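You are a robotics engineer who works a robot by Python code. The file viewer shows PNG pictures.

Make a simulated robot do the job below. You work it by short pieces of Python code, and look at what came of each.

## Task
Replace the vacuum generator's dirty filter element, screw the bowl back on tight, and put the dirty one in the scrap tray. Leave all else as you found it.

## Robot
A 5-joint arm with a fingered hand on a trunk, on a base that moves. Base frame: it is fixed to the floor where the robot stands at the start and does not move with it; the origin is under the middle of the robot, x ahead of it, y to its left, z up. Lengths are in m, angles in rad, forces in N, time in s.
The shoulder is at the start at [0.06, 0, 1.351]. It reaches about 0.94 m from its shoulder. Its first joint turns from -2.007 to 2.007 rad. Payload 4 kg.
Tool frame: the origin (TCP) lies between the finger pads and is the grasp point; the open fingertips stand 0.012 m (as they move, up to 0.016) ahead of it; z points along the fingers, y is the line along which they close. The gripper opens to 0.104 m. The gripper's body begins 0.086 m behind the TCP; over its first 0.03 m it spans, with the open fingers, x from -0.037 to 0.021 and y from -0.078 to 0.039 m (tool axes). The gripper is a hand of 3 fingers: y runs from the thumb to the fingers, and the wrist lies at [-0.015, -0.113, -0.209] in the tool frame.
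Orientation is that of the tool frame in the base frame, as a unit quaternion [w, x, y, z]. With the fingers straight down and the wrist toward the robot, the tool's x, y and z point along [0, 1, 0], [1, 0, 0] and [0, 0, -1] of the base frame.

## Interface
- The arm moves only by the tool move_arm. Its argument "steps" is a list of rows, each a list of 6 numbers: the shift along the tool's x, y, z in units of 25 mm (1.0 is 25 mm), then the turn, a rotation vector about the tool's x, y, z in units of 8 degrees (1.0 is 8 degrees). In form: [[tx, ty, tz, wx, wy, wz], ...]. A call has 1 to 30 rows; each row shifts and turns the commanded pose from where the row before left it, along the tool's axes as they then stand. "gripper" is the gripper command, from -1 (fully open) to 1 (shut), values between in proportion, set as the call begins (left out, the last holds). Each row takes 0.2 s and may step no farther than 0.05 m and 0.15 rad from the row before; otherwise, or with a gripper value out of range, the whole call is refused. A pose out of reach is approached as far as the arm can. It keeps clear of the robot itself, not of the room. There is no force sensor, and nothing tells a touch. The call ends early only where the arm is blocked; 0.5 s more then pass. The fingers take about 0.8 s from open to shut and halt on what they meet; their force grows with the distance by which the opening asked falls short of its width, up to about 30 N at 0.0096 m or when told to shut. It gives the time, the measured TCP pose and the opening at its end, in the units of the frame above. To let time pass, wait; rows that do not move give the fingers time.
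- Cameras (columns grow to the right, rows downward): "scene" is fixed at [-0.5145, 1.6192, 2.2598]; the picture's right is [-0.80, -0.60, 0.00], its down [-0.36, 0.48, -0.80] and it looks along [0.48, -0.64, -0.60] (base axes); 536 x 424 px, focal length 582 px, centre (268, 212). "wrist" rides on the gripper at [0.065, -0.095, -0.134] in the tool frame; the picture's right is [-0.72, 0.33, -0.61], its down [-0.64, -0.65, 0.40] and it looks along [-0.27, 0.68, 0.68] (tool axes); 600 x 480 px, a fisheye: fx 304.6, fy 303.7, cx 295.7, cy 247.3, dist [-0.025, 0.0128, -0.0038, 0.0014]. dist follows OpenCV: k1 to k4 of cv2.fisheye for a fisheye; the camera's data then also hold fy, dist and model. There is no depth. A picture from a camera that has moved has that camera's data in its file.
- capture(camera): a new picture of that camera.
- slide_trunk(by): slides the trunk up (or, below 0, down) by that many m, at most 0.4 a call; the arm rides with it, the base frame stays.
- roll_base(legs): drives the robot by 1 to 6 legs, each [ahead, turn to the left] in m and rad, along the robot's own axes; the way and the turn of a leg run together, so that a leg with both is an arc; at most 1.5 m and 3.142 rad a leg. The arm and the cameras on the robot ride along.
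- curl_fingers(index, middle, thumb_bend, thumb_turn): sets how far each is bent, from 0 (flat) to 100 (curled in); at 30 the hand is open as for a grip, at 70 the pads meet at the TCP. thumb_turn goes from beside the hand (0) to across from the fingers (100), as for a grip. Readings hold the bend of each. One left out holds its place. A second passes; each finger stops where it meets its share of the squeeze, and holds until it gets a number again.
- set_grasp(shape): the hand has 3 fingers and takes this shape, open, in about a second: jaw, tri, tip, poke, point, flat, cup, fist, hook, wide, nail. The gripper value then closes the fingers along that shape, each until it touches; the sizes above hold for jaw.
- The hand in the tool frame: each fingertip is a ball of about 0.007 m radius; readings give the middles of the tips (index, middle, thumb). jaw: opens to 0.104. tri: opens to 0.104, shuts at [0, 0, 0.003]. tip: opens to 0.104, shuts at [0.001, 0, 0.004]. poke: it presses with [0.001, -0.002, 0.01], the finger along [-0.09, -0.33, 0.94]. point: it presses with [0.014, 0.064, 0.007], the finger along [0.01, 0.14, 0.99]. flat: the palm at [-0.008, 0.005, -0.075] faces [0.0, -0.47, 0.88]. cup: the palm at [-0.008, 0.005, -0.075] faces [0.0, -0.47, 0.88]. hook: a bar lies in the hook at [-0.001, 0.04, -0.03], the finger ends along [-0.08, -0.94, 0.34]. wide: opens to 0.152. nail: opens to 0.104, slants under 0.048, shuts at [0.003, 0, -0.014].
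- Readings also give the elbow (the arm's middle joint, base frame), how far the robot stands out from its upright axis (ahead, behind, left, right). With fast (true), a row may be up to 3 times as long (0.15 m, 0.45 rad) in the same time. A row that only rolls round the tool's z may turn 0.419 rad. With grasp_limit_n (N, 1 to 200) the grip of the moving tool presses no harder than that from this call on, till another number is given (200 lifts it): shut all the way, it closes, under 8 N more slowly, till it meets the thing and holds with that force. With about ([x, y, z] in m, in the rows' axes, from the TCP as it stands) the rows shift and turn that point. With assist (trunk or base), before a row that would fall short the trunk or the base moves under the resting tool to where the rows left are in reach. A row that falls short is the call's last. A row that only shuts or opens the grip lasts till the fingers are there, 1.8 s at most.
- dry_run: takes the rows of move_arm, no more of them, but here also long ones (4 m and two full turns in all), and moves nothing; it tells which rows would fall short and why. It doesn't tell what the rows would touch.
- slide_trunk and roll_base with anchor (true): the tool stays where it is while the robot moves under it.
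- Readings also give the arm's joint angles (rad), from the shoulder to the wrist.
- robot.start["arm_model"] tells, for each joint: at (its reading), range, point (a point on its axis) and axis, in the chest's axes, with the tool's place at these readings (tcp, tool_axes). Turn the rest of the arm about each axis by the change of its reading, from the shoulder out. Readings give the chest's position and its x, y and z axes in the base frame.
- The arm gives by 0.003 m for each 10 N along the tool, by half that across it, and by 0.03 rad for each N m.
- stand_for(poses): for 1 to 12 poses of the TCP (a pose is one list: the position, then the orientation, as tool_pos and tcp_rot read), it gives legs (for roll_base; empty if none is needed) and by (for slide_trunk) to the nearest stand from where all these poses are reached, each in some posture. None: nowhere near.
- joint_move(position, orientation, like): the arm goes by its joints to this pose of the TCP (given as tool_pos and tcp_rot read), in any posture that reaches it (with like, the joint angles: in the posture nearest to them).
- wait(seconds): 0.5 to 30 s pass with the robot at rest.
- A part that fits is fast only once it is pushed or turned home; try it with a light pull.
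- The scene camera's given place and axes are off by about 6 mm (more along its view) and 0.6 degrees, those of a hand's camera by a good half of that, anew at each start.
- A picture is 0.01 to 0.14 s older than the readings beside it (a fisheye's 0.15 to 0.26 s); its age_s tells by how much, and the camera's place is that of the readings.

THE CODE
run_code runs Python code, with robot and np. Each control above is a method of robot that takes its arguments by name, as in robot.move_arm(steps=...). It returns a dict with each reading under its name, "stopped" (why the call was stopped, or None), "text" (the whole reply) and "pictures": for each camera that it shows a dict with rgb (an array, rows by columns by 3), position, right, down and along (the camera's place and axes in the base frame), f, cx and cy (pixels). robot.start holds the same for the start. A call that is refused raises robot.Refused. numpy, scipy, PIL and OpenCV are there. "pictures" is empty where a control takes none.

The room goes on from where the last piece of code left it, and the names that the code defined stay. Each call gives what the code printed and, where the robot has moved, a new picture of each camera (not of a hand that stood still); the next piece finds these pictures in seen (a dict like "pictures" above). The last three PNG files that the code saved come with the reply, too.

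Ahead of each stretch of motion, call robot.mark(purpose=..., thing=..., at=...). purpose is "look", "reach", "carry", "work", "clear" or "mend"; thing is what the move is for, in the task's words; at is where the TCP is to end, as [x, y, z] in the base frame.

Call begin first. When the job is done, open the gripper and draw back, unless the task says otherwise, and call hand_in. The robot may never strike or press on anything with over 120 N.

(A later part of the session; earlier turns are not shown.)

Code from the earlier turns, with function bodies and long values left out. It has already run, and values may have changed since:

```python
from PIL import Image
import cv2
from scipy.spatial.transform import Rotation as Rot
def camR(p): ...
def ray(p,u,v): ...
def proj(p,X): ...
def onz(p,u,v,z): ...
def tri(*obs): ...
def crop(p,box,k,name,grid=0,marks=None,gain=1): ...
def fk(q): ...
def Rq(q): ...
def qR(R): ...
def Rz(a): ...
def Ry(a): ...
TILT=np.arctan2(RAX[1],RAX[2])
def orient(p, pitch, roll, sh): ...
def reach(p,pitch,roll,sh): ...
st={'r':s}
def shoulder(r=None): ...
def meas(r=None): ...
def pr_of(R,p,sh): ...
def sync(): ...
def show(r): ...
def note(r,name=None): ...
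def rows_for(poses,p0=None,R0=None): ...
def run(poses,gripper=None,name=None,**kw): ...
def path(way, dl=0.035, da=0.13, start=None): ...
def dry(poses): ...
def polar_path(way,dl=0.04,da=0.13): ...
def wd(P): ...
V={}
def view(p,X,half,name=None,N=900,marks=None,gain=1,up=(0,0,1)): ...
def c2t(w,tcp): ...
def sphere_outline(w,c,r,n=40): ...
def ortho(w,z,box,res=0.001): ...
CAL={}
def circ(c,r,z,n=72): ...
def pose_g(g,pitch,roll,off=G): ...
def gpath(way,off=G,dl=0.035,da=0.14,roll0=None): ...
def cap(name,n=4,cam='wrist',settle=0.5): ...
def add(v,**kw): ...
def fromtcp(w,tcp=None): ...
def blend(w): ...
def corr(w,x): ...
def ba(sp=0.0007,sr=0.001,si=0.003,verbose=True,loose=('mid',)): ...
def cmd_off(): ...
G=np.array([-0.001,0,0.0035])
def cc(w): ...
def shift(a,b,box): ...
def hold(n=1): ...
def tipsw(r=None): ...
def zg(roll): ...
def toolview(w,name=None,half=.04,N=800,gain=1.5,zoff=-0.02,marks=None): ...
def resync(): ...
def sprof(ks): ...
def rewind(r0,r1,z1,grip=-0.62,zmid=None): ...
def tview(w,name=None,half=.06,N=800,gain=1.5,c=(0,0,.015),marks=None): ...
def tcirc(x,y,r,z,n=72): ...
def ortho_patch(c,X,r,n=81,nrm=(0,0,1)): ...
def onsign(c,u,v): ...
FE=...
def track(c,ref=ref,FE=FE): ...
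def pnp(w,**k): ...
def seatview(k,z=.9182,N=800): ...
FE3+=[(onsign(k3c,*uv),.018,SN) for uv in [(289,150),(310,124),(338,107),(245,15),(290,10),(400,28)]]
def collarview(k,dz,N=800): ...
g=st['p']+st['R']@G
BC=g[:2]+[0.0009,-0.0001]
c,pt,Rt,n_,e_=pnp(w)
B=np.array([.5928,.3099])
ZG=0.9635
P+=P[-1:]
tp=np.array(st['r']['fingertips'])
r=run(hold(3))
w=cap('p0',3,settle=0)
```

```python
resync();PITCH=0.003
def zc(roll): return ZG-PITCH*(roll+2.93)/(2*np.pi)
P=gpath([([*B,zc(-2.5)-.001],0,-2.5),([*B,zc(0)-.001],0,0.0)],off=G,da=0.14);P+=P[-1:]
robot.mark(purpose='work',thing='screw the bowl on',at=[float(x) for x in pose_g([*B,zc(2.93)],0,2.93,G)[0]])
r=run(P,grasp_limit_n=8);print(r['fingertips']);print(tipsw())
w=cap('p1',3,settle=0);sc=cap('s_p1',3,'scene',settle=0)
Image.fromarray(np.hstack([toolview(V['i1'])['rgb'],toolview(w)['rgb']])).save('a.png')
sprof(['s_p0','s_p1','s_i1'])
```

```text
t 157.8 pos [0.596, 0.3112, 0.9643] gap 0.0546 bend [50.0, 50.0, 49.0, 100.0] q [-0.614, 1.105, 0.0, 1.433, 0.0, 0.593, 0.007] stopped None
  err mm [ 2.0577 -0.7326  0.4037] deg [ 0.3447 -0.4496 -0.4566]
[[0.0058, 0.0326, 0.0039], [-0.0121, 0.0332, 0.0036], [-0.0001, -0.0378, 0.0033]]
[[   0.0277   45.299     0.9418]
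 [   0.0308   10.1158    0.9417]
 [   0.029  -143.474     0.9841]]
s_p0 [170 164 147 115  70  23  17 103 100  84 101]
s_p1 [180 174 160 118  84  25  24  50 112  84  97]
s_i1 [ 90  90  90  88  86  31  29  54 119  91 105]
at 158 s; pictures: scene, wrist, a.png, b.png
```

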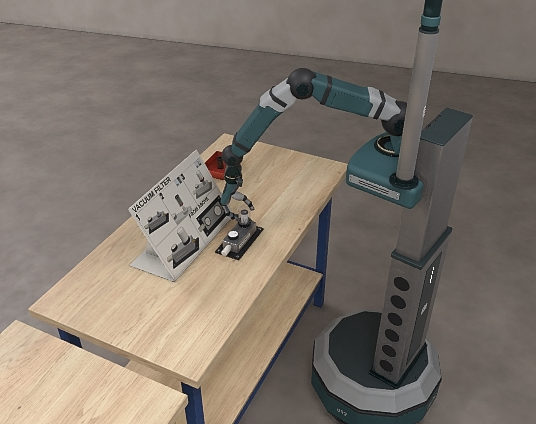

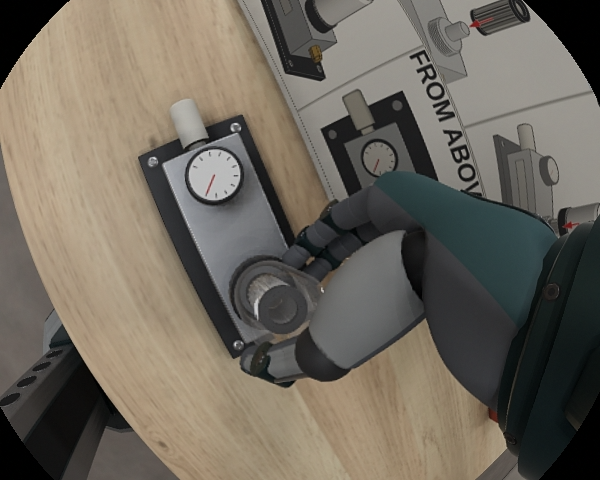

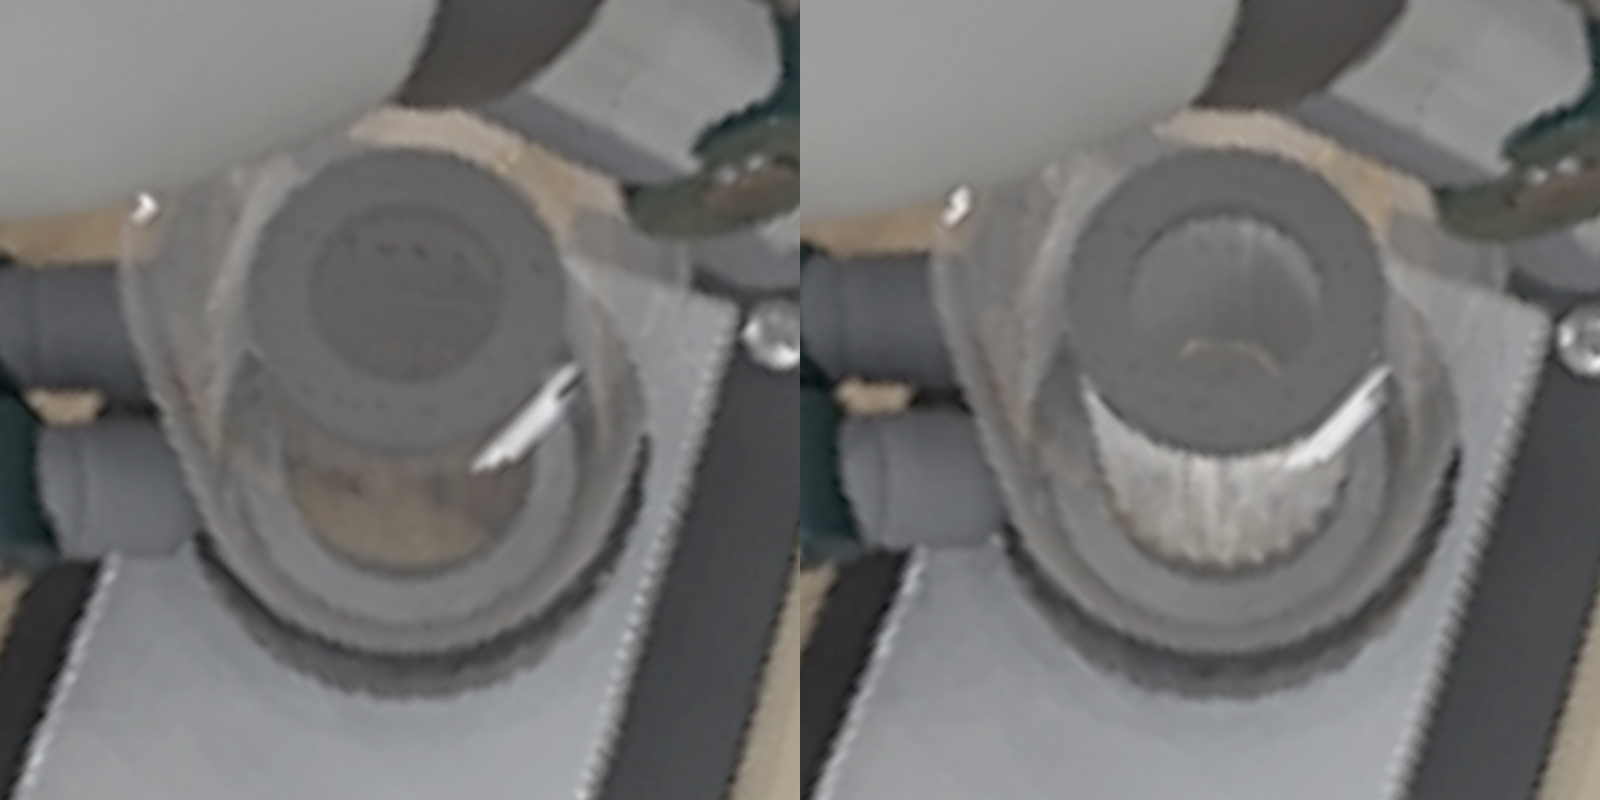

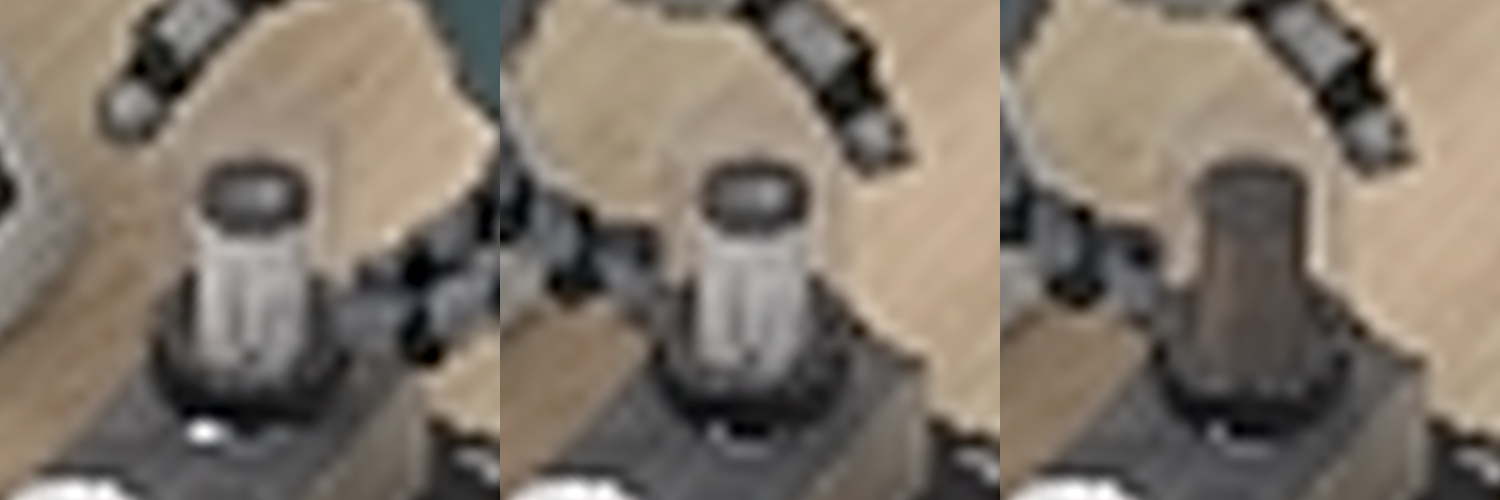

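```python
P=gpath([([*B,zc(2.93)-.001],0,2.93)],off=G,da=0.145)
r=run(P,grasp_limit_n=10);print(r['fingertips'])
sc=cap('s_p2',3,'scene',settle=0)
resync();ZG=0.9605
robot.mark(purpose='reach',thing='bowl, for the next turn',at=[float(x) for x in pose_g([*B,ZG],0,-2.93,G)[0]])
r=rewind(2.93,-2.93,ZG)
r=run(hold(1),gripper=1.0,grasp_limit_n=12);r=run(hold(2));print(r['fingertips']);print(tipsw())
resync()
P=gpath([([*B,zc(2.93)-.0005],0,2.93)],off=G,da=0.147)
robot.mark(purpose='work',thing='screw the bowl on',at=[float(x) for x in P[-1][0]])
r=run(P);print(r['fingertips']);print(tipsw())
w=cap('q2',3,settle=0.3);sc=cap('s_q2',3,'scene',settle=0)
Image.fromarray(np.hstack([toolview(V['h0'])['rgb'],toolview(w)['rgb']])).save('a.png')
sprof(['s_p2','s_q2','s_h0'])
```

```text
t 162.7 pos [0.5906, 0.3073, 0.9646] gap 0.0548 bend [50.0, 50.0, 49.0, 100.0] q [-0.656, 0.977, 0.0, 1.758, 0.0, 0.41, 2.937] stopped None
  err mm [-1.5975 -0.3476  2.1027] deg [-0.132   0.0963 -0.3627]
[[0.0058, 0.0326, 0.0039], [-0.0106, 0.0344, 0.0033], [-0.0001, -0.0378, 0.0033]]
t 169.8 pos [0.5913, 0.3113, 0.9615] gap 0.0857 bend [37.0, 38.0, 37.0, 99.0] q [-0.686, 1.101, 0.0, 1.452, 0.0, 0.583, -0.942] stopped None
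  err mm [-0.375  -0.6423 -1.286 ] deg [ 0.2844 -0.3502 -0.1902]
t 173.3 pos [0.5914, 0.3078, 0.9612] gap 0.0857 bend [37.0, 38.0, 37.0, 99.0] q [-0.686, 0.991, 0.0, 1.733, 0.0, 0.415, -2.929] stopped None
  err mm [ 0.0187 -0.2497 -2.0953] deg [ 0.132  -0.1293 -0.0895]
t 175.0 pos [0.5912, 0.3074, 0.9615] gap 0.0578 bend [48.0, 48.0, 47.0, 100.0] q [-0.686, 0.99, 0.0, 1.733, 0.0, 0.419, -2.925] stopped None
  err mm [-0.1813 -0.6497 -1.7953] deg [-0.0345  0.0152 -0.2202]
t 175.5 pos [0.5912, 0.3073, 0.9613] gap 0.0555 bend [49.0, 49.0, 49.0, 100.0] q [-0.686, 0.991, 0.0, 1.728, 0.0, 0.428, -2.927] stopped None
  err mm [-0.1813 -0.7497 -1.9953] deg [-0.251   0.1475 -0.2014]
[[0.0068, 0.0339, 0.0046], [-0.0121, 0.0349, 0.0042], [-0.0003, -0.0366, 0.0027]]
[[   0.0283 -135.6888    0.9373]
 [   0.0299 -173.4898    0.937 ]
 [   0.0284   24.4176    0.981 ]]
t 181.9 pos [0.5945, 0.3083, 0.9611] gap 0.0563 bend [49.0, 49.0, 47.0, 100.0] q [-0.564, 1.044, 0.0, 1.599, 0.0, 0.489, 1.159] stopped None
  err mm [-0.5343 -1.181   0.5204] deg [ 0.3259 -0.4694 -0.1686]
t 184.8 pos [0.5917, 0.3067, 0.9603] gap 0.0573 bend [50.0, 50.0, 47.0, 100.0] q [-0.654, 0.988, 0.0, 1.752, 0.0, 0.405, 2.932] stopped None
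  err mm [-0.4969 -0.9477  0.3027] deg [-0.1659  0.1088 -0.3099]
[[0.0057, 0.0334, 0.0043], [-0.0103, 0.0341, 0.0035], [-0.0006, -0.0379, 0.0031]]
[[   0.0282 -116.3939    0.9369]
 [   0.0298 -148.3769    0.9371]
 [   0.0291   48.0345    0.9805]]
s_p2 [168 163 149 106  71  26  26  19 100  86  98]
s_q2 [175 174 161 114  68  62  23  17  58  87  99]
s_h0 [ 89  89  88  83  81  55  26  19  55  94 109]
at 185 s; pictures: scene, wrist, a.png, b.png
```

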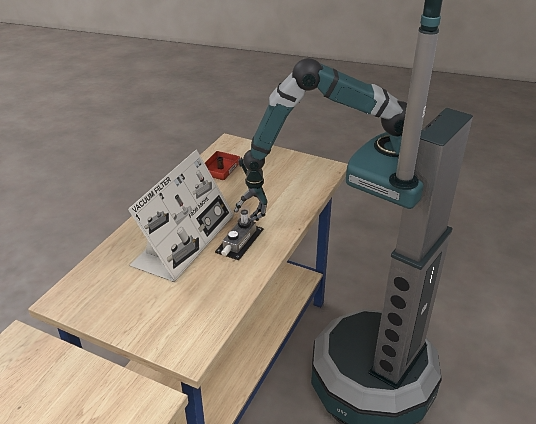

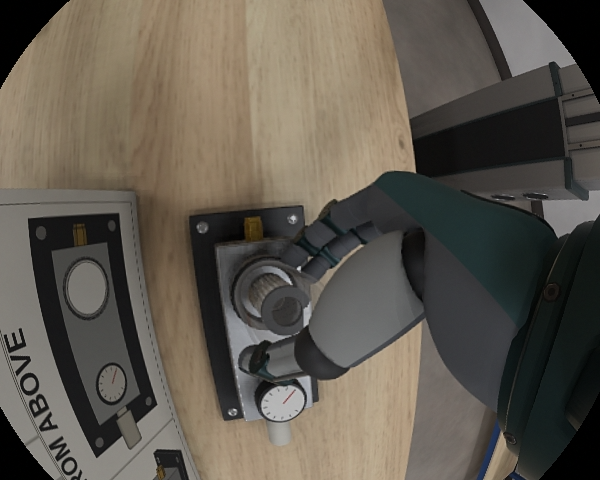

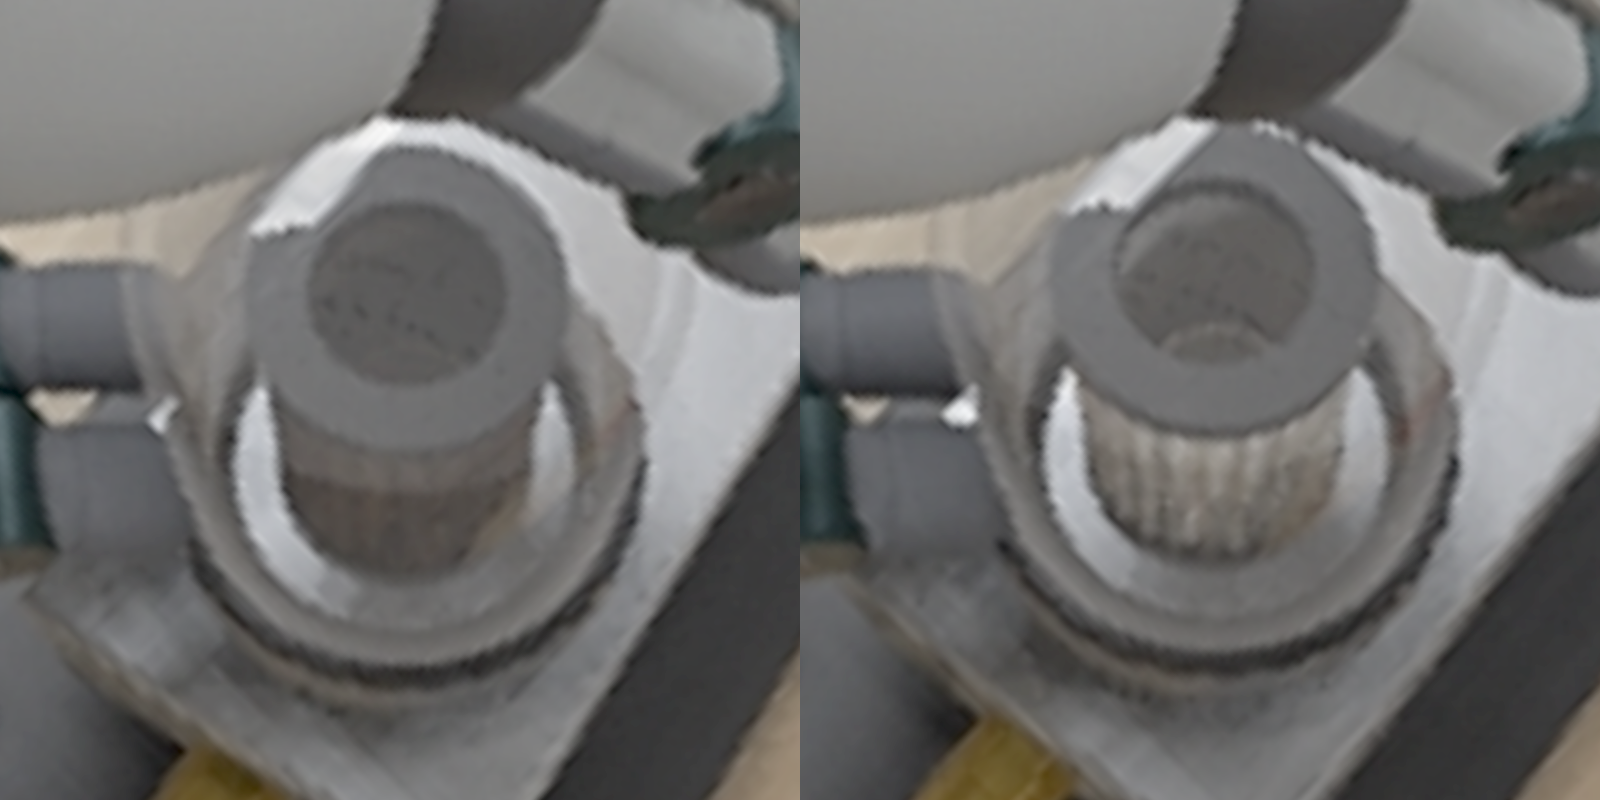

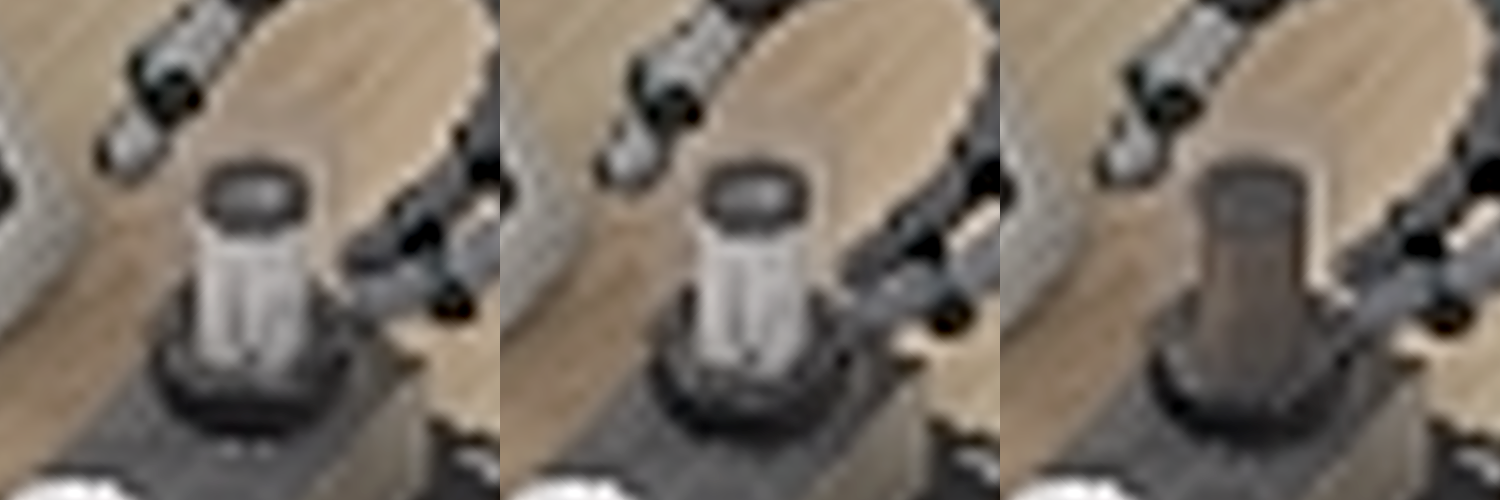

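```python
resync();ZG=0.9585
robot.mark(purpose='reach',thing='bowl, for the next turn',at=[float(x) for x in pose_g([*B,ZG],0,-2.93,G)[0]])
r=rewind(2.93,-2.93,ZG,zmid=0.9585)
r=run(hold(1),gripper=1.0,grasp_limit_n=18);r=run(hold(2));print(r['fingertips']);print(tipsw())
resync()
P=gpath([([*B,zc(1.3)],0,1.3)],off=G,da=0.147)
robot.mark(purpose='work',thing='screw the bowl on',at=[float(x) for x in pose_g([*B,zc(2.93)],0,2.93,G)[0]])
r=run(P);print(r['fingertips']);print(tipsw())
sc=cap('s_r1',3,'scene',settle=0)
lag=1.3-r['joint angles'][6];print('lag',lag)
if lag<0.012:
    P=gpath([([*B,zc(2.93)],0,2.93)],off=G,da=0.12);P+=P[-1:]*2
    r=run(P);print(r['fingertips']);print(tipsw())
w=cap('r2',3,settle=0.3);sc=cap('s_r2',3,'scene',settle=0)
Image.fromarray(np.hstack([toolview(V['g0'])['rgb'],toolview(w)['rgb']])).save('a.png')
sprof(['s_q2','s_r2','s_g0'])
```

```text
t 191.8 pos [0.5925, 0.3133, 0.9601] gap 0.0846 bend [37.0, 38.0, 38.0, 98.0] q [-0.688, 1.107, 0.0, 1.445, 0.0, 0.583, -0.944] stopped None
  err mm [ 0.8235  1.3569 -1.1953] deg [ 0.1373 -0.2821  0.0711]
t 195.2 pos [0.5919, 0.3092, 0.9602] gap 0.0846 bend [37.0, 38.0, 38.0, 98.0] q [-0.686, 0.993, 0.0, 1.735, 0.0, 0.407, -2.93] stopped None
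  err mm [ 0.5201  1.1493 -1.0953] deg [ 0.2483 -0.2857  0.2325]
t 197.1 pos [0.5905, 0.3072, 0.9604] gap 0.0552 bend [50.0, 49.0, 48.0, 100.0] q [-0.686, 0.993, 0.0, 1.731, 0.0, 0.417, -2.927] stopped None
  err mm [-0.8799 -0.8507 -0.8953] deg [-0.0845  0.0031 -0.0288]
t 197.6 pos [0.5905, 0.3072, 0.9603] gap 0.0548 bend [50.0, 49.0, 49.0, 100.0] q [-0.686, 0.995, 0.0, 1.73, 0.0, 0.422, -2.927] stopped None
  err mm [-0.8799 -0.8507 -0.9953] deg [-0.1772  0.0599 -0.0478]
[[0.0068, 0.0331, 0.004], [-0.0102, 0.0338, 0.0035], [-0.0008, -0.0366, 0.0029]]
[[   0.0286 -136.2573    0.9373]
 [   0.0296 -170.2636    0.9372]
 [   0.0278   25.9713    0.9799]]
t 204.0 pos [0.5947, 0.3083, 0.959] gap 0.0535 bend [50.0, 49.0, 48.0, 100.0] q [-0.564, 1.045, 0.0, 1.602, 0.0, 0.482, 1.166] stopped None
  err mm [-0.395  -1.2545 -0.3117] deg [ 0.4112 -0.7114 -0.2213]
t 204.5 pos [0.5946, 0.3079, 0.9589] gap 0.0535 bend [50.0, 49.0, 48.0, 100.0] q [-0.564, 1.038, 0.0, 1.62, 0.0, 0.475, 1.304] stopped None
  err mm [-0.4338 -1.3316 -0.3756] deg [ 0.2889 -0.4046 -0.3304]
[[0.0069, 0.0316, 0.0042], [-0.0102, 0.0338, 0.0035], [-0.0008, -0.0366, 0.0029]]
[[  0.0263 -27.3599   0.9366]
 [  0.0295 -62.7849   0.9357]
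 [  0.0284 140.1024   0.9785]]
lag -0.0040000000000000036
t 207.7 pos [0.591, 0.3072, 0.9593] gap 0.0538 bend [51.0, 50.0, 48.0, 99.0] q [-0.656, 0.991, 0.0, 1.747, 0.0, 0.412, 2.934] stopped None
  err mm [-1.1979 -0.4474  0.8027] deg [-0.3169  0.4342 -0.0171]
[[0.0069, 0.0316, 0.0042], [-0.0094, 0.0336, 0.0041], [0.001, -0.0371, 0.0029]]
[[   0.0271 -114.9167    0.9371]
 [   0.0292 -148.4515    0.936 ]
 [   0.0284   46.75      0.979 ]]
s_q2 [175 174 161 114  68  62  23  17  58  87  99]
s_r2 [180 170 165 110  84  87  21  20  29 102 100]
s_g0 [ 88  89  87  81  97  89  24  25  22 113 110]
at 208 s; pictures: scene, wrist, a.png, b.png
```

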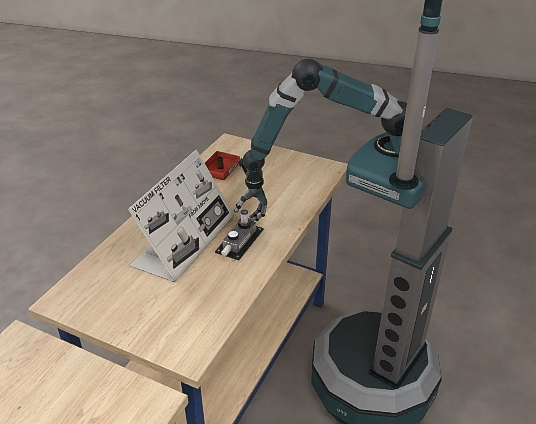

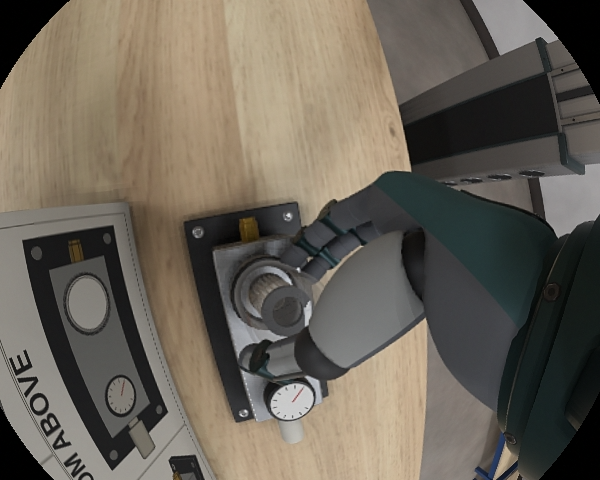

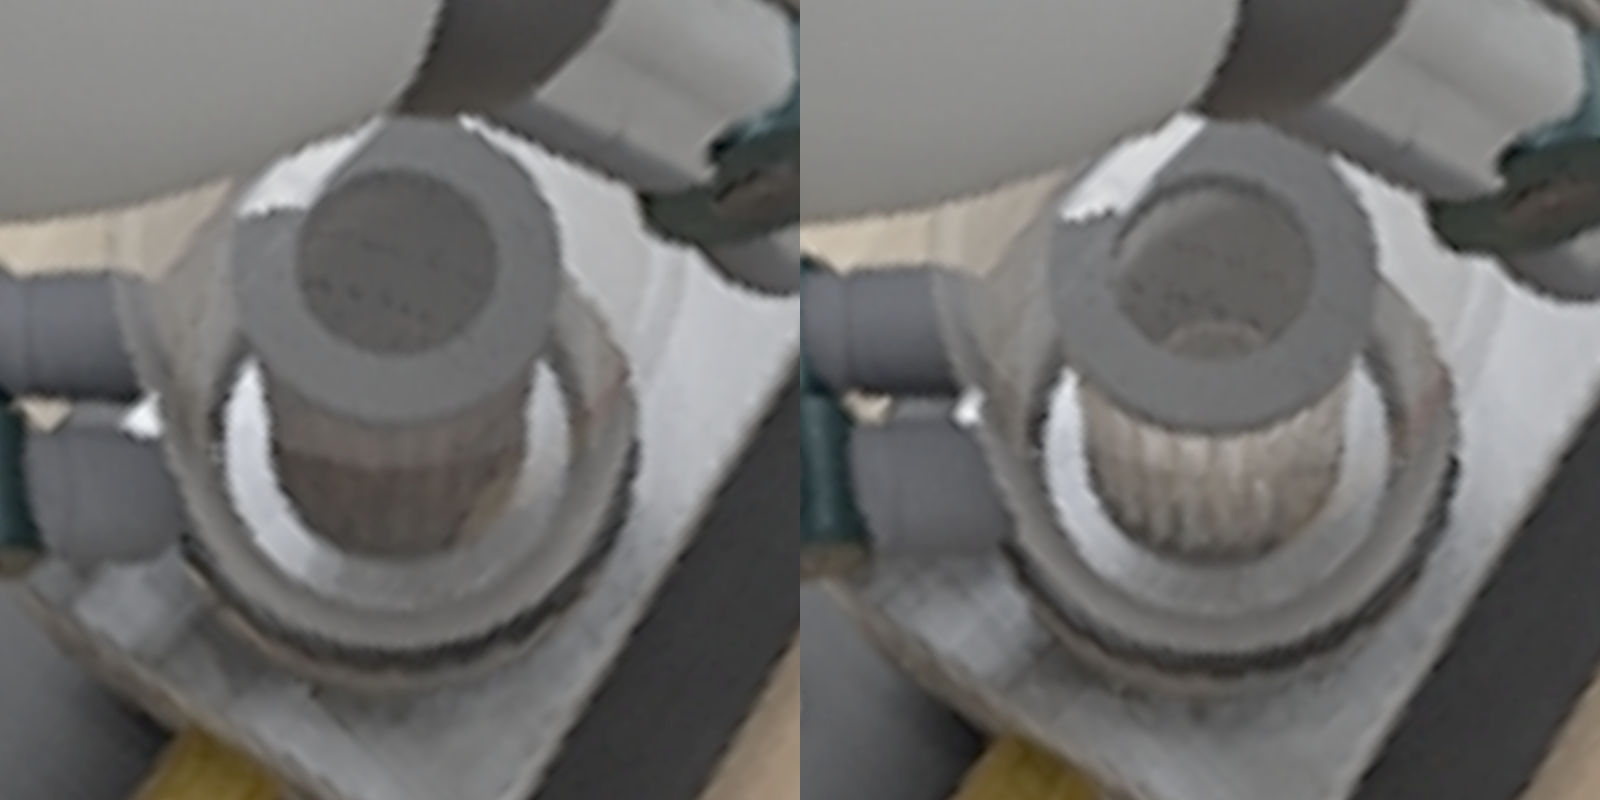

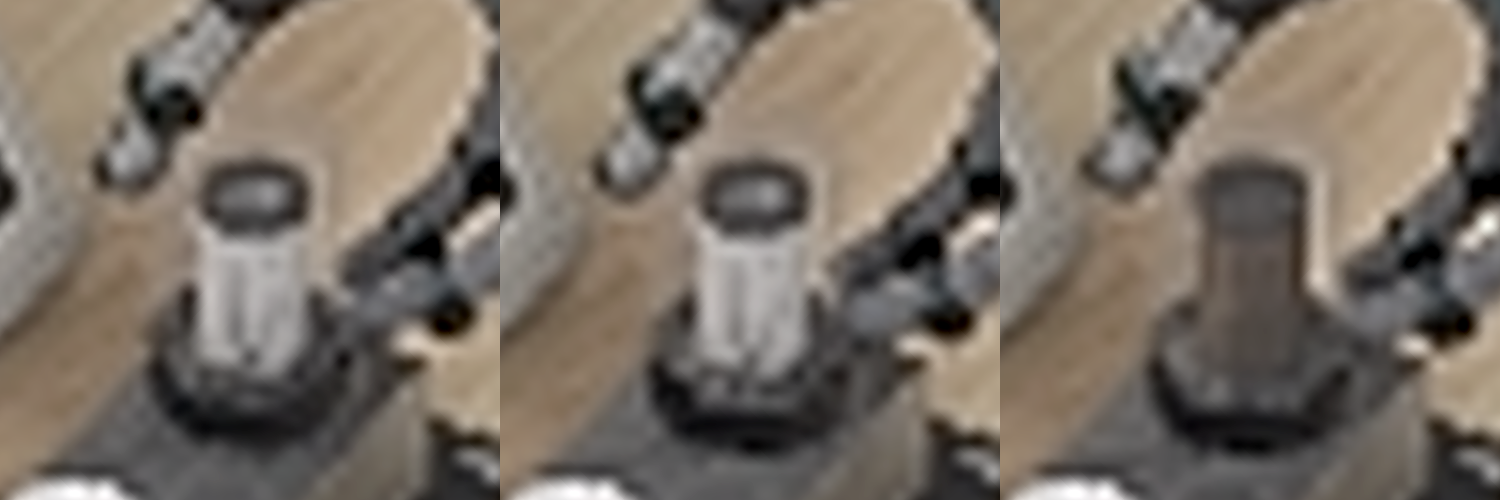

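```python
resync();ZG=0.9550
robot.mark(purpose='reach',thing='bowl, to tighten it',at=[float(x) for x in pose_g([*B,ZG],0,0.1,G)[0]])
r=rewind(2.93,0.1,ZG,zmid=0.9555)
r=run(hold(1),gripper=1.0,grasp_limit_n=28);r=run(hold(4));print(r['fingertips']);print(tipsw())
w=cap('u0',3,settle=0)
resync()
robot.mark(purpose='work',thing='screw the bowl tight',at=[float(x) for x in pose_g([*B,ZG],0,1.8,G)[0]])
P=gpath([([*B,ZG-.0004],0,1.1)],off=G,da=0.1);P+=P[-1:]*2
r=run(P);print(r['fingertips']);print(tipsw())
w=cap('u1',3,settle=0.2);sc=cap('s_u1',3,'scene',settle=0)
Image.fromarray(np.hstack([toolview(V['u0'],gain=1.7)['rgb'],toolview(w,gain=1.7)['rgb']])).save('a.png')
sprof(['s_r2','s_u1','s_g0'])
```

```text
t 213.6 pos [0.5947, 0.3127, 0.9588] gap 0.0854 bend [38.0, 37.0, 37.0, 98.0] q [-0.609, 1.119, 0.0, 1.428, 0.0, 0.59, 0.099] stopped None
  err mm [0.5475 0.9007 1.0047] deg [ 0.0518 -0.2743 -0.0318]
t 215.3 pos [0.5947, 0.3129, 0.9588] gap 0.057 bend [50.0, 49.0, 47.0, 100.0] q [-0.609, 1.117, 0.0, 1.431, 0.0, 0.585, 0.099] stopped None
  err mm [0.5475 1.1007 1.0047] deg [ 0.1715 -0.4282  0.1848]
t 216.6 pos [0.5949, 0.3129, 0.9586] gap 0.0542 bend [51.0, 50.0, 49.0, 100.0] q [-0.609, 1.114, 0.0, 1.44, 0.0, 0.572, 0.099] stopped None
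  err mm [0.7475 1.1007 0.8047] deg [ 0.5227 -0.7606  0.1976]
[[0.0065, 0.0315, 0.0046], [-0.0111, 0.0344, 0.0041], [-0.0004, -0.0383, 0.0032]]
[[   0.0273   46.6568    0.9363]
 [   0.0302   11.0618    0.935 ]
 [   0.0296 -152.8951    0.9786]]
t 219.4 pos [0.5956, 0.3095, 0.9568] gap 0.0506 bend [52.0, 50.0, 51.0, 100.0] q [-0.564, 1.052, 0.0, 1.59, 0.0, 0.48, 1.096] stopped None
  err mm [ 0.4779 -0.189  -0.5953] deg [ 0.6531 -0.7857  0.0415]
[[0.0062, 0.0308, 0.0036], [-0.0111, 0.0344, 0.0041], [-0.0022, -0.0371, 0.0029]]
[[  0.0263 -13.6734   0.9356]
 [  0.0294 -49.6548   0.9328]
 [  0.0289 152.3378   0.9766]]
s_r2 [180 170 165 110  84  87  21  20  29 102 100]
s_u1 [175 167 164 112  81  95  22  23  21 102  97]
s_g0 [ 88  89  87  81  97  89  24  25  22 113 110]
at 219 s; pictures: scene, wrist, a.png, b.png
```

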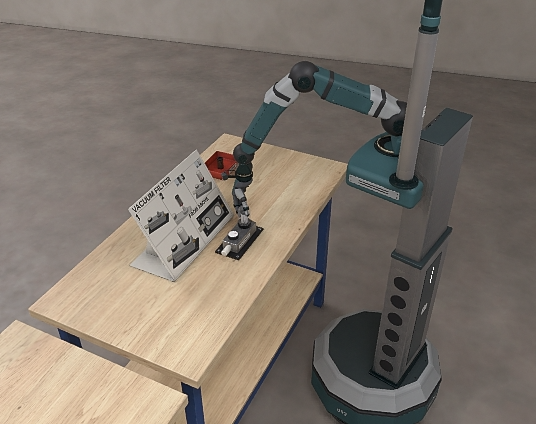

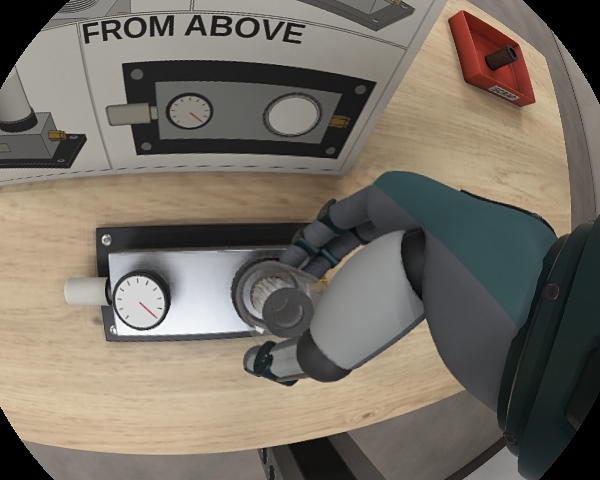

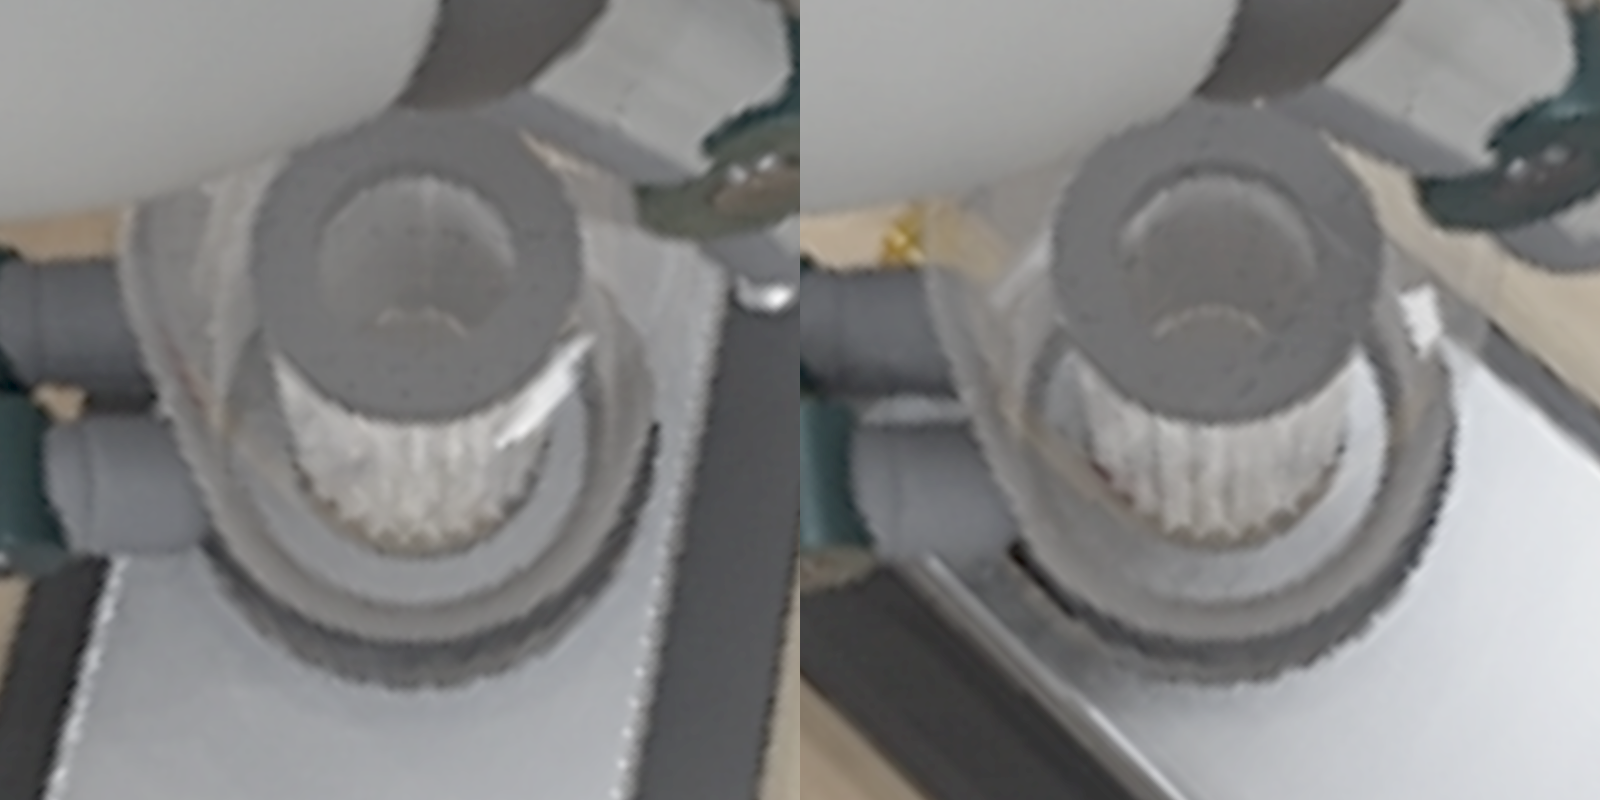

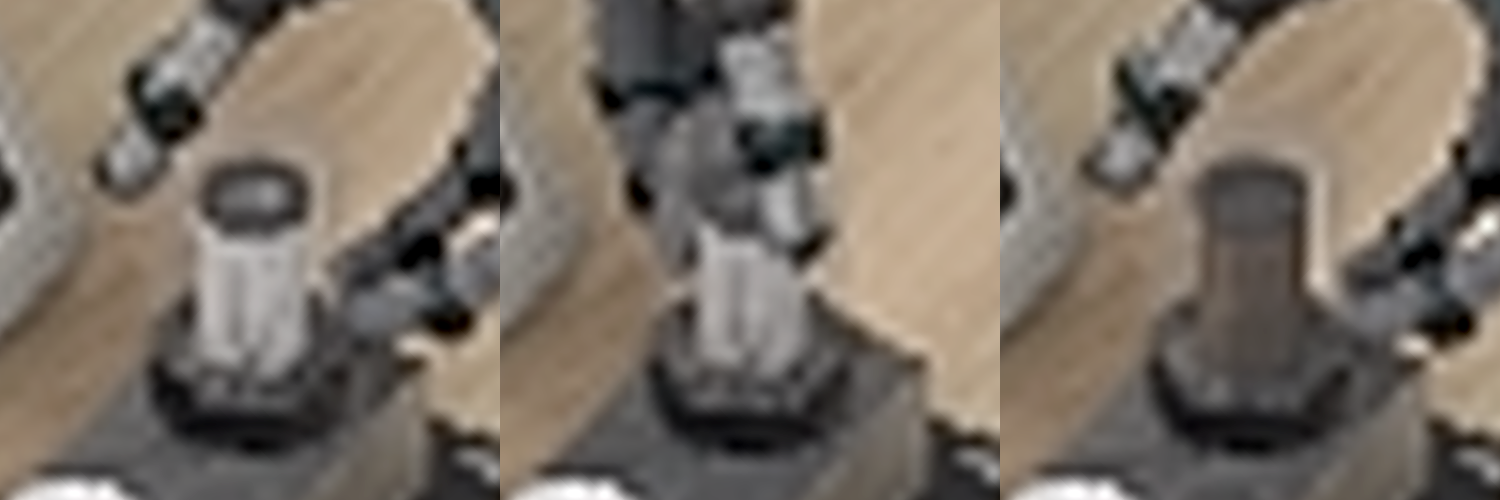

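```python
P=gpath([([*B,ZG-.0005],0,1.45)],off=G,da=0.07);P+=P[-1:]*3
r=run(P);print(r['fingertips']);print(tipsw())
w=cap('u2',6,settle=0.2);sc=cap('s_u2',3,'scene',settle=0)
def unwrap(k,rr=(0.021,0.030),z=0.913,n=720):
    c=cc(V[k]) if k not in PN else PN[k]
    th=np.linspace(0,2*np.pi,n,endpoint=False);rs=np.linspace(rr[0],rr[1],60);R_,T_=np.meshgrid(rs,th,indexing='ij')
    X=np.c_[(B0_[0]+R_*np.cos(T_)).ravel(),(B0_[1]+R_*np.sin(T_)).ravel(),np.full(R_.size,z)]
    m=proj(c,X).reshape(*R_.shape,2).astype(np.float32)
    a=cv2.remap(c['rgb'],m[...,0],m[...,1],cv2.INTER_CUBIC)
    return (255*(a/255.)**(1/1.7)).astype(np.uint8)
B0_=CAL['X']['dirty'][:2];PN={}
for k in ('u0','u1','u2'):
    try:
        c,pt,Rt,n_,e_=pnp(V[k],FE=FE+FE3[2:3]);PN[k]=c;print(k,n_,e_,np.degrees(Rot.from_matrix(Rt@V[k]['tcp'][1].T).as_rotvec()))
    except Exception as ex: print(k,ex)
Image.fromarray(np.vstack([unwrap(k) for k in ('u0','u1','u2')])).resize((1800,540),Image.BICUBIC).save('a.png')
sprof(['s_u1','s_u2','s_g0'])
```

```text
t 221.5 pos [0.596, 0.3079, 0.9585] gap 0.05 bend [52.0, 49.0, 51.0, 100.0] q [-0.565, 1.031, 0.0, 1.648, 0.0, 0.442, 1.435] stopped None
  err mm [ 1.0898 -1.0083  1.2047] deg [ 0.5311 -1.0888  0.75  ]
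[[0.0062, 0.0308, 0.0036], [-0.0097, 0.0336, 0.0047], [-0.0026, -0.0374, 0.0034]]
[[  0.0273 -33.2159   0.9373]
 [  0.0289 -66.0168   0.9345]
 [  0.0285 133.9053   0.9781]]
u0 7 0.2649032411248332 [ 0.1304 -0.1253 -0.0263]
u1 6 0.2955067728001926 [ 0.1252 -0.7143 -0.0093]
u2 5 0.23583111670894824 [ 0.2801 -0.4644 -0.2907]
s_u1 [175 167 164 112  81  95  22  23  21 102  97]
s_u2 [162 157 154 106  82  80  21  21  20 103  99]
s_g0 [ 88  89  87  81  97  89  24  25  22 113 110]
at 222 s; pictures: scene, wrist, a.png, b.png
```

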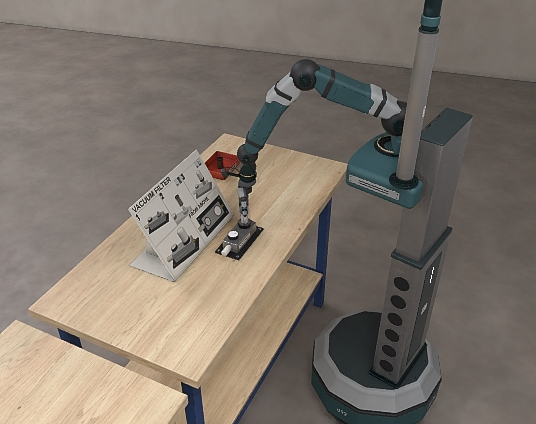

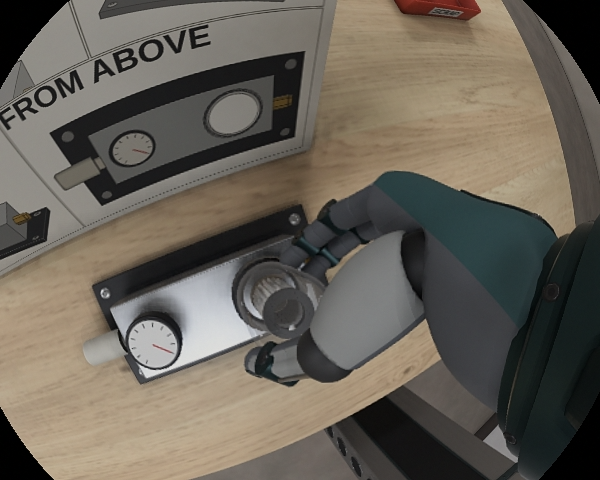

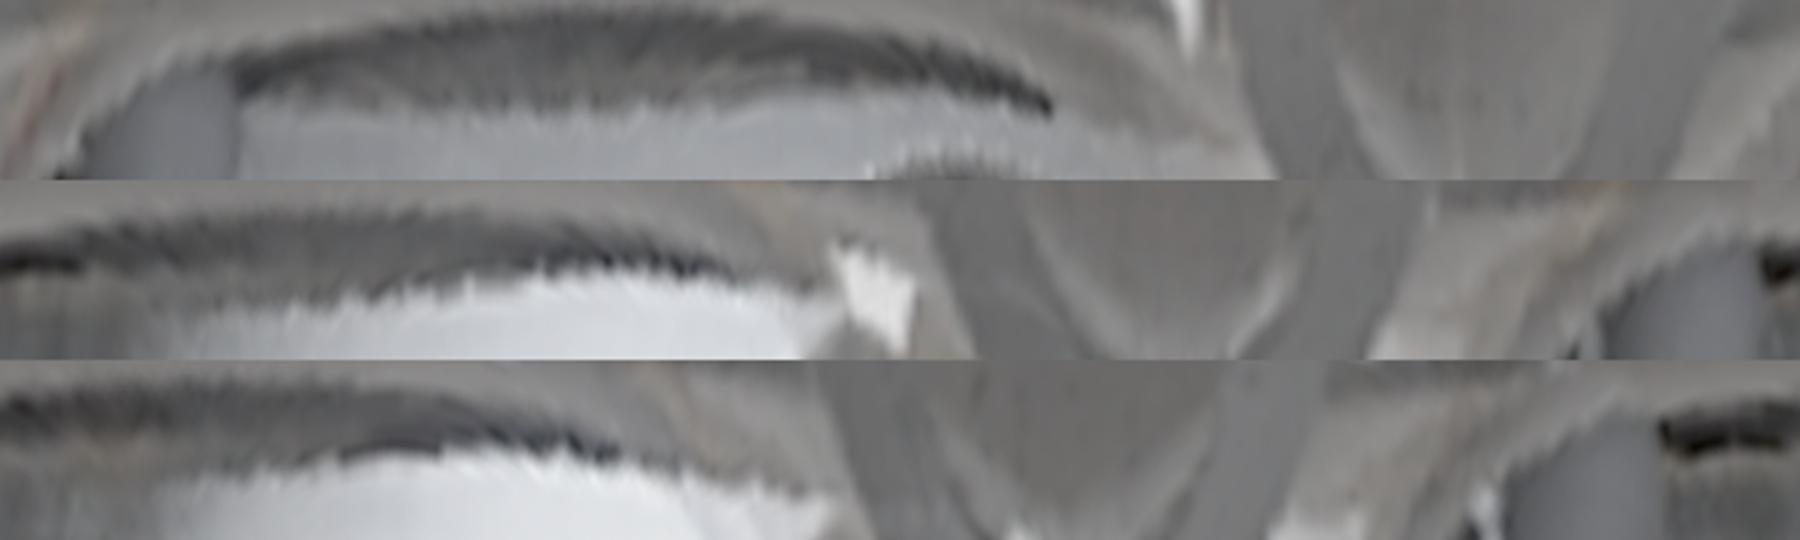

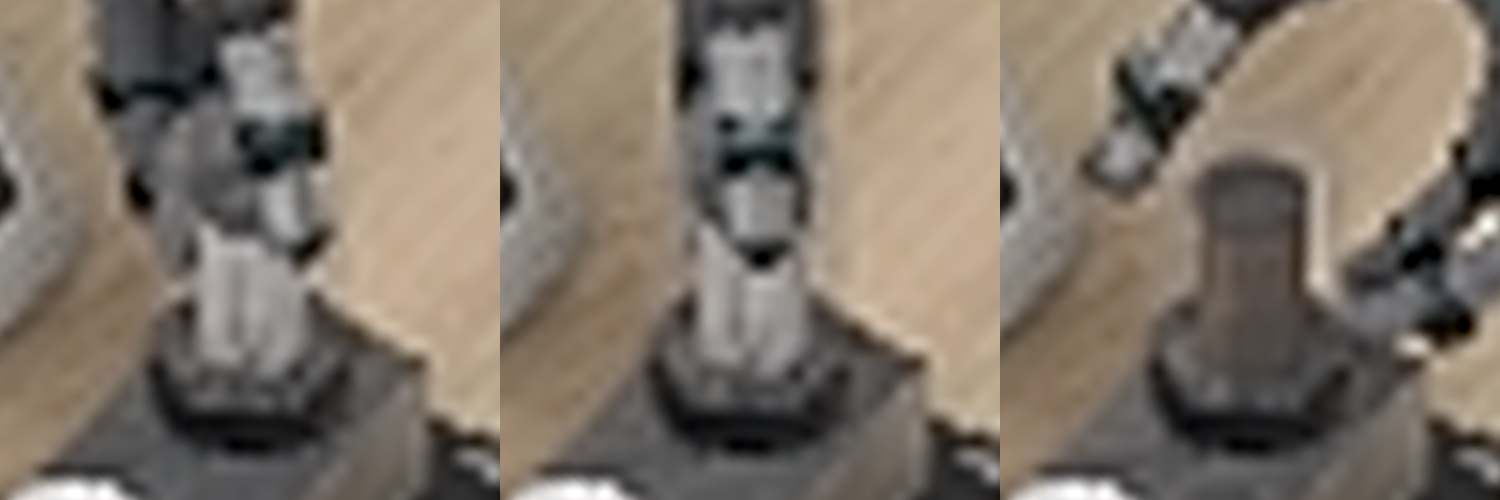

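```python
out=[]
for ro in (1.6,1.75):
    P=gpath([([*B,ZG-.0005],0,ro)],off=G,da=0.06);P+=P[-1:]*2
    r=run(P,grasp_limit_n=32);print(r['fingertips'],'lag',ro-r['joint angles'][6])
w=cap('u3',4,settle=0.2);sc=cap('s_u3',4,'scene',settle=0)
sprof(['s_u2','s_u3','s_g0'])
```

```text
t 222.8 pos [0.5969, 0.3108, 0.9582] gap 0.0486 bend [52.0, 49.0, 55.0, 98.0] q [-0.569, 1.021, 0.0, 1.669, 0.0, 0.428, 1.583] stopped None
  err mm [2.1564 2.188  0.9047] deg [ 0.7977 -1.1684  0.777 ]
[[0.0062, 0.0308, 0.0036], [-0.01, 0.035, 0.0044], [0.0025, -0.0366, 0.0027]] lag 0.017000000000000126
t 223.9 pos [0.5997, 0.31, 0.958] gap 0.048 bend [53.0, 48.0, 54.0, 100.0] q [-0.574, 1.016, 0.0, 1.684, 0.0, 0.417, 1.721] stopped None
  err mm [5.1605 1.6526 0.7047] deg [ 0.7013 -1.1796  1.4214]
[[0.0079, 0.03, 0.0037], [-0.0086, 0.0357, 0.0037], [-0.0017, -0.0363, 0.0027]] lag 0.028999999999999915
s_u2 [162 157 154 106  82  80  21  21  20 103  99]
s_u3 [166 161 157 107  80  78  19  21  19 101  99]
s_g0 [ 88  89  87  81  97  89  24  25  22 113 110]
at 224 s; pictures: scene, wrist, b.png
```

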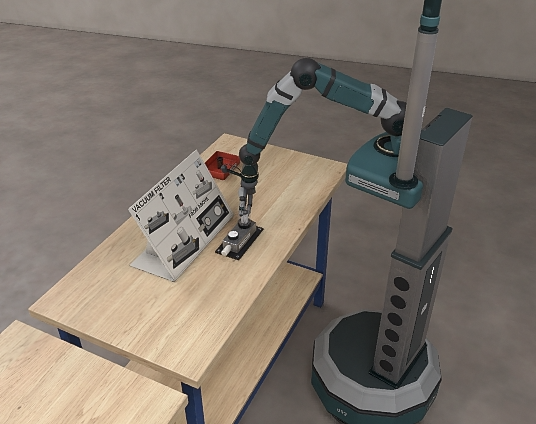

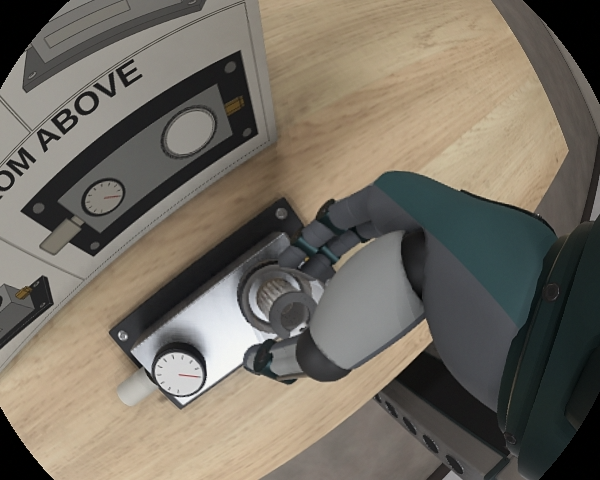

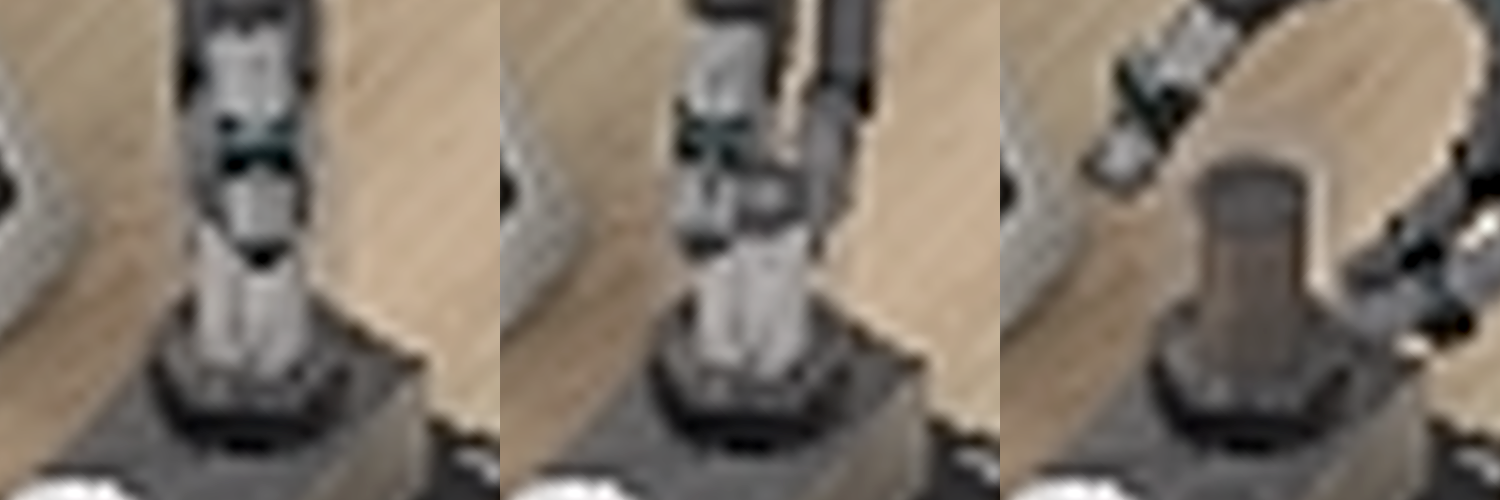

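```python
def reg(k):
    a=V[k]['rgb'].astype(float).mean(2)[223:230,237:252];return a/a.mean()
ks=['s_q2','s_r2','s_u1','s_u2','s_u3','s_g0','s_b0']
print(ks);print(np.round([[np.abs(reg(a)[2:]-reg(b)[2:]).mean() for b in ks] for a in ks],3))
ims=[]
for k in ks:
    a=V[k]['rgb'][218:232,234:254].astype(float);a=np.clip(a/np.median(a)*90,0,255).astype(np.uint8);ims.append(cv2.resize(a,(400,280),interpolation=cv2.INTER_NEAREST))
ims.append(ims[0]*0)
Image.fromarray(np.vstack([np.hstack(ims[:4]),np.hstack(ims[4:])])).save('a.png')
Image.fromarray(np.hstack([toolview(V[k],gain=1.7,half=.045)['rgb'] for k in ('u2','u3')])).save('b.png')
```

```text
['s_q2', 's_r2', 's_u1', 's_u2', 's_u3', 's_g0', 's_b0']
[[0.    0.199 0.234 0.23  0.228 0.233 0.215]
 [0.199 0.    0.108 0.088 0.087 0.09  0.097]
 [0.234 0.108 0.    0.062 0.079 0.074 0.089]
 [0.23  0.088 0.062 0.    0.026 0.038 0.044]
 [0.228 0.087 0.079 0.026 0.    0.042 0.046]
 [0.233 0.09  0.074 0.038 0.042 0.    0.034]
 [0.215 0.097 0.089 0.044 0.046 0.034 0.   ]]
at 224 s; pictures: a.png, b.png
```

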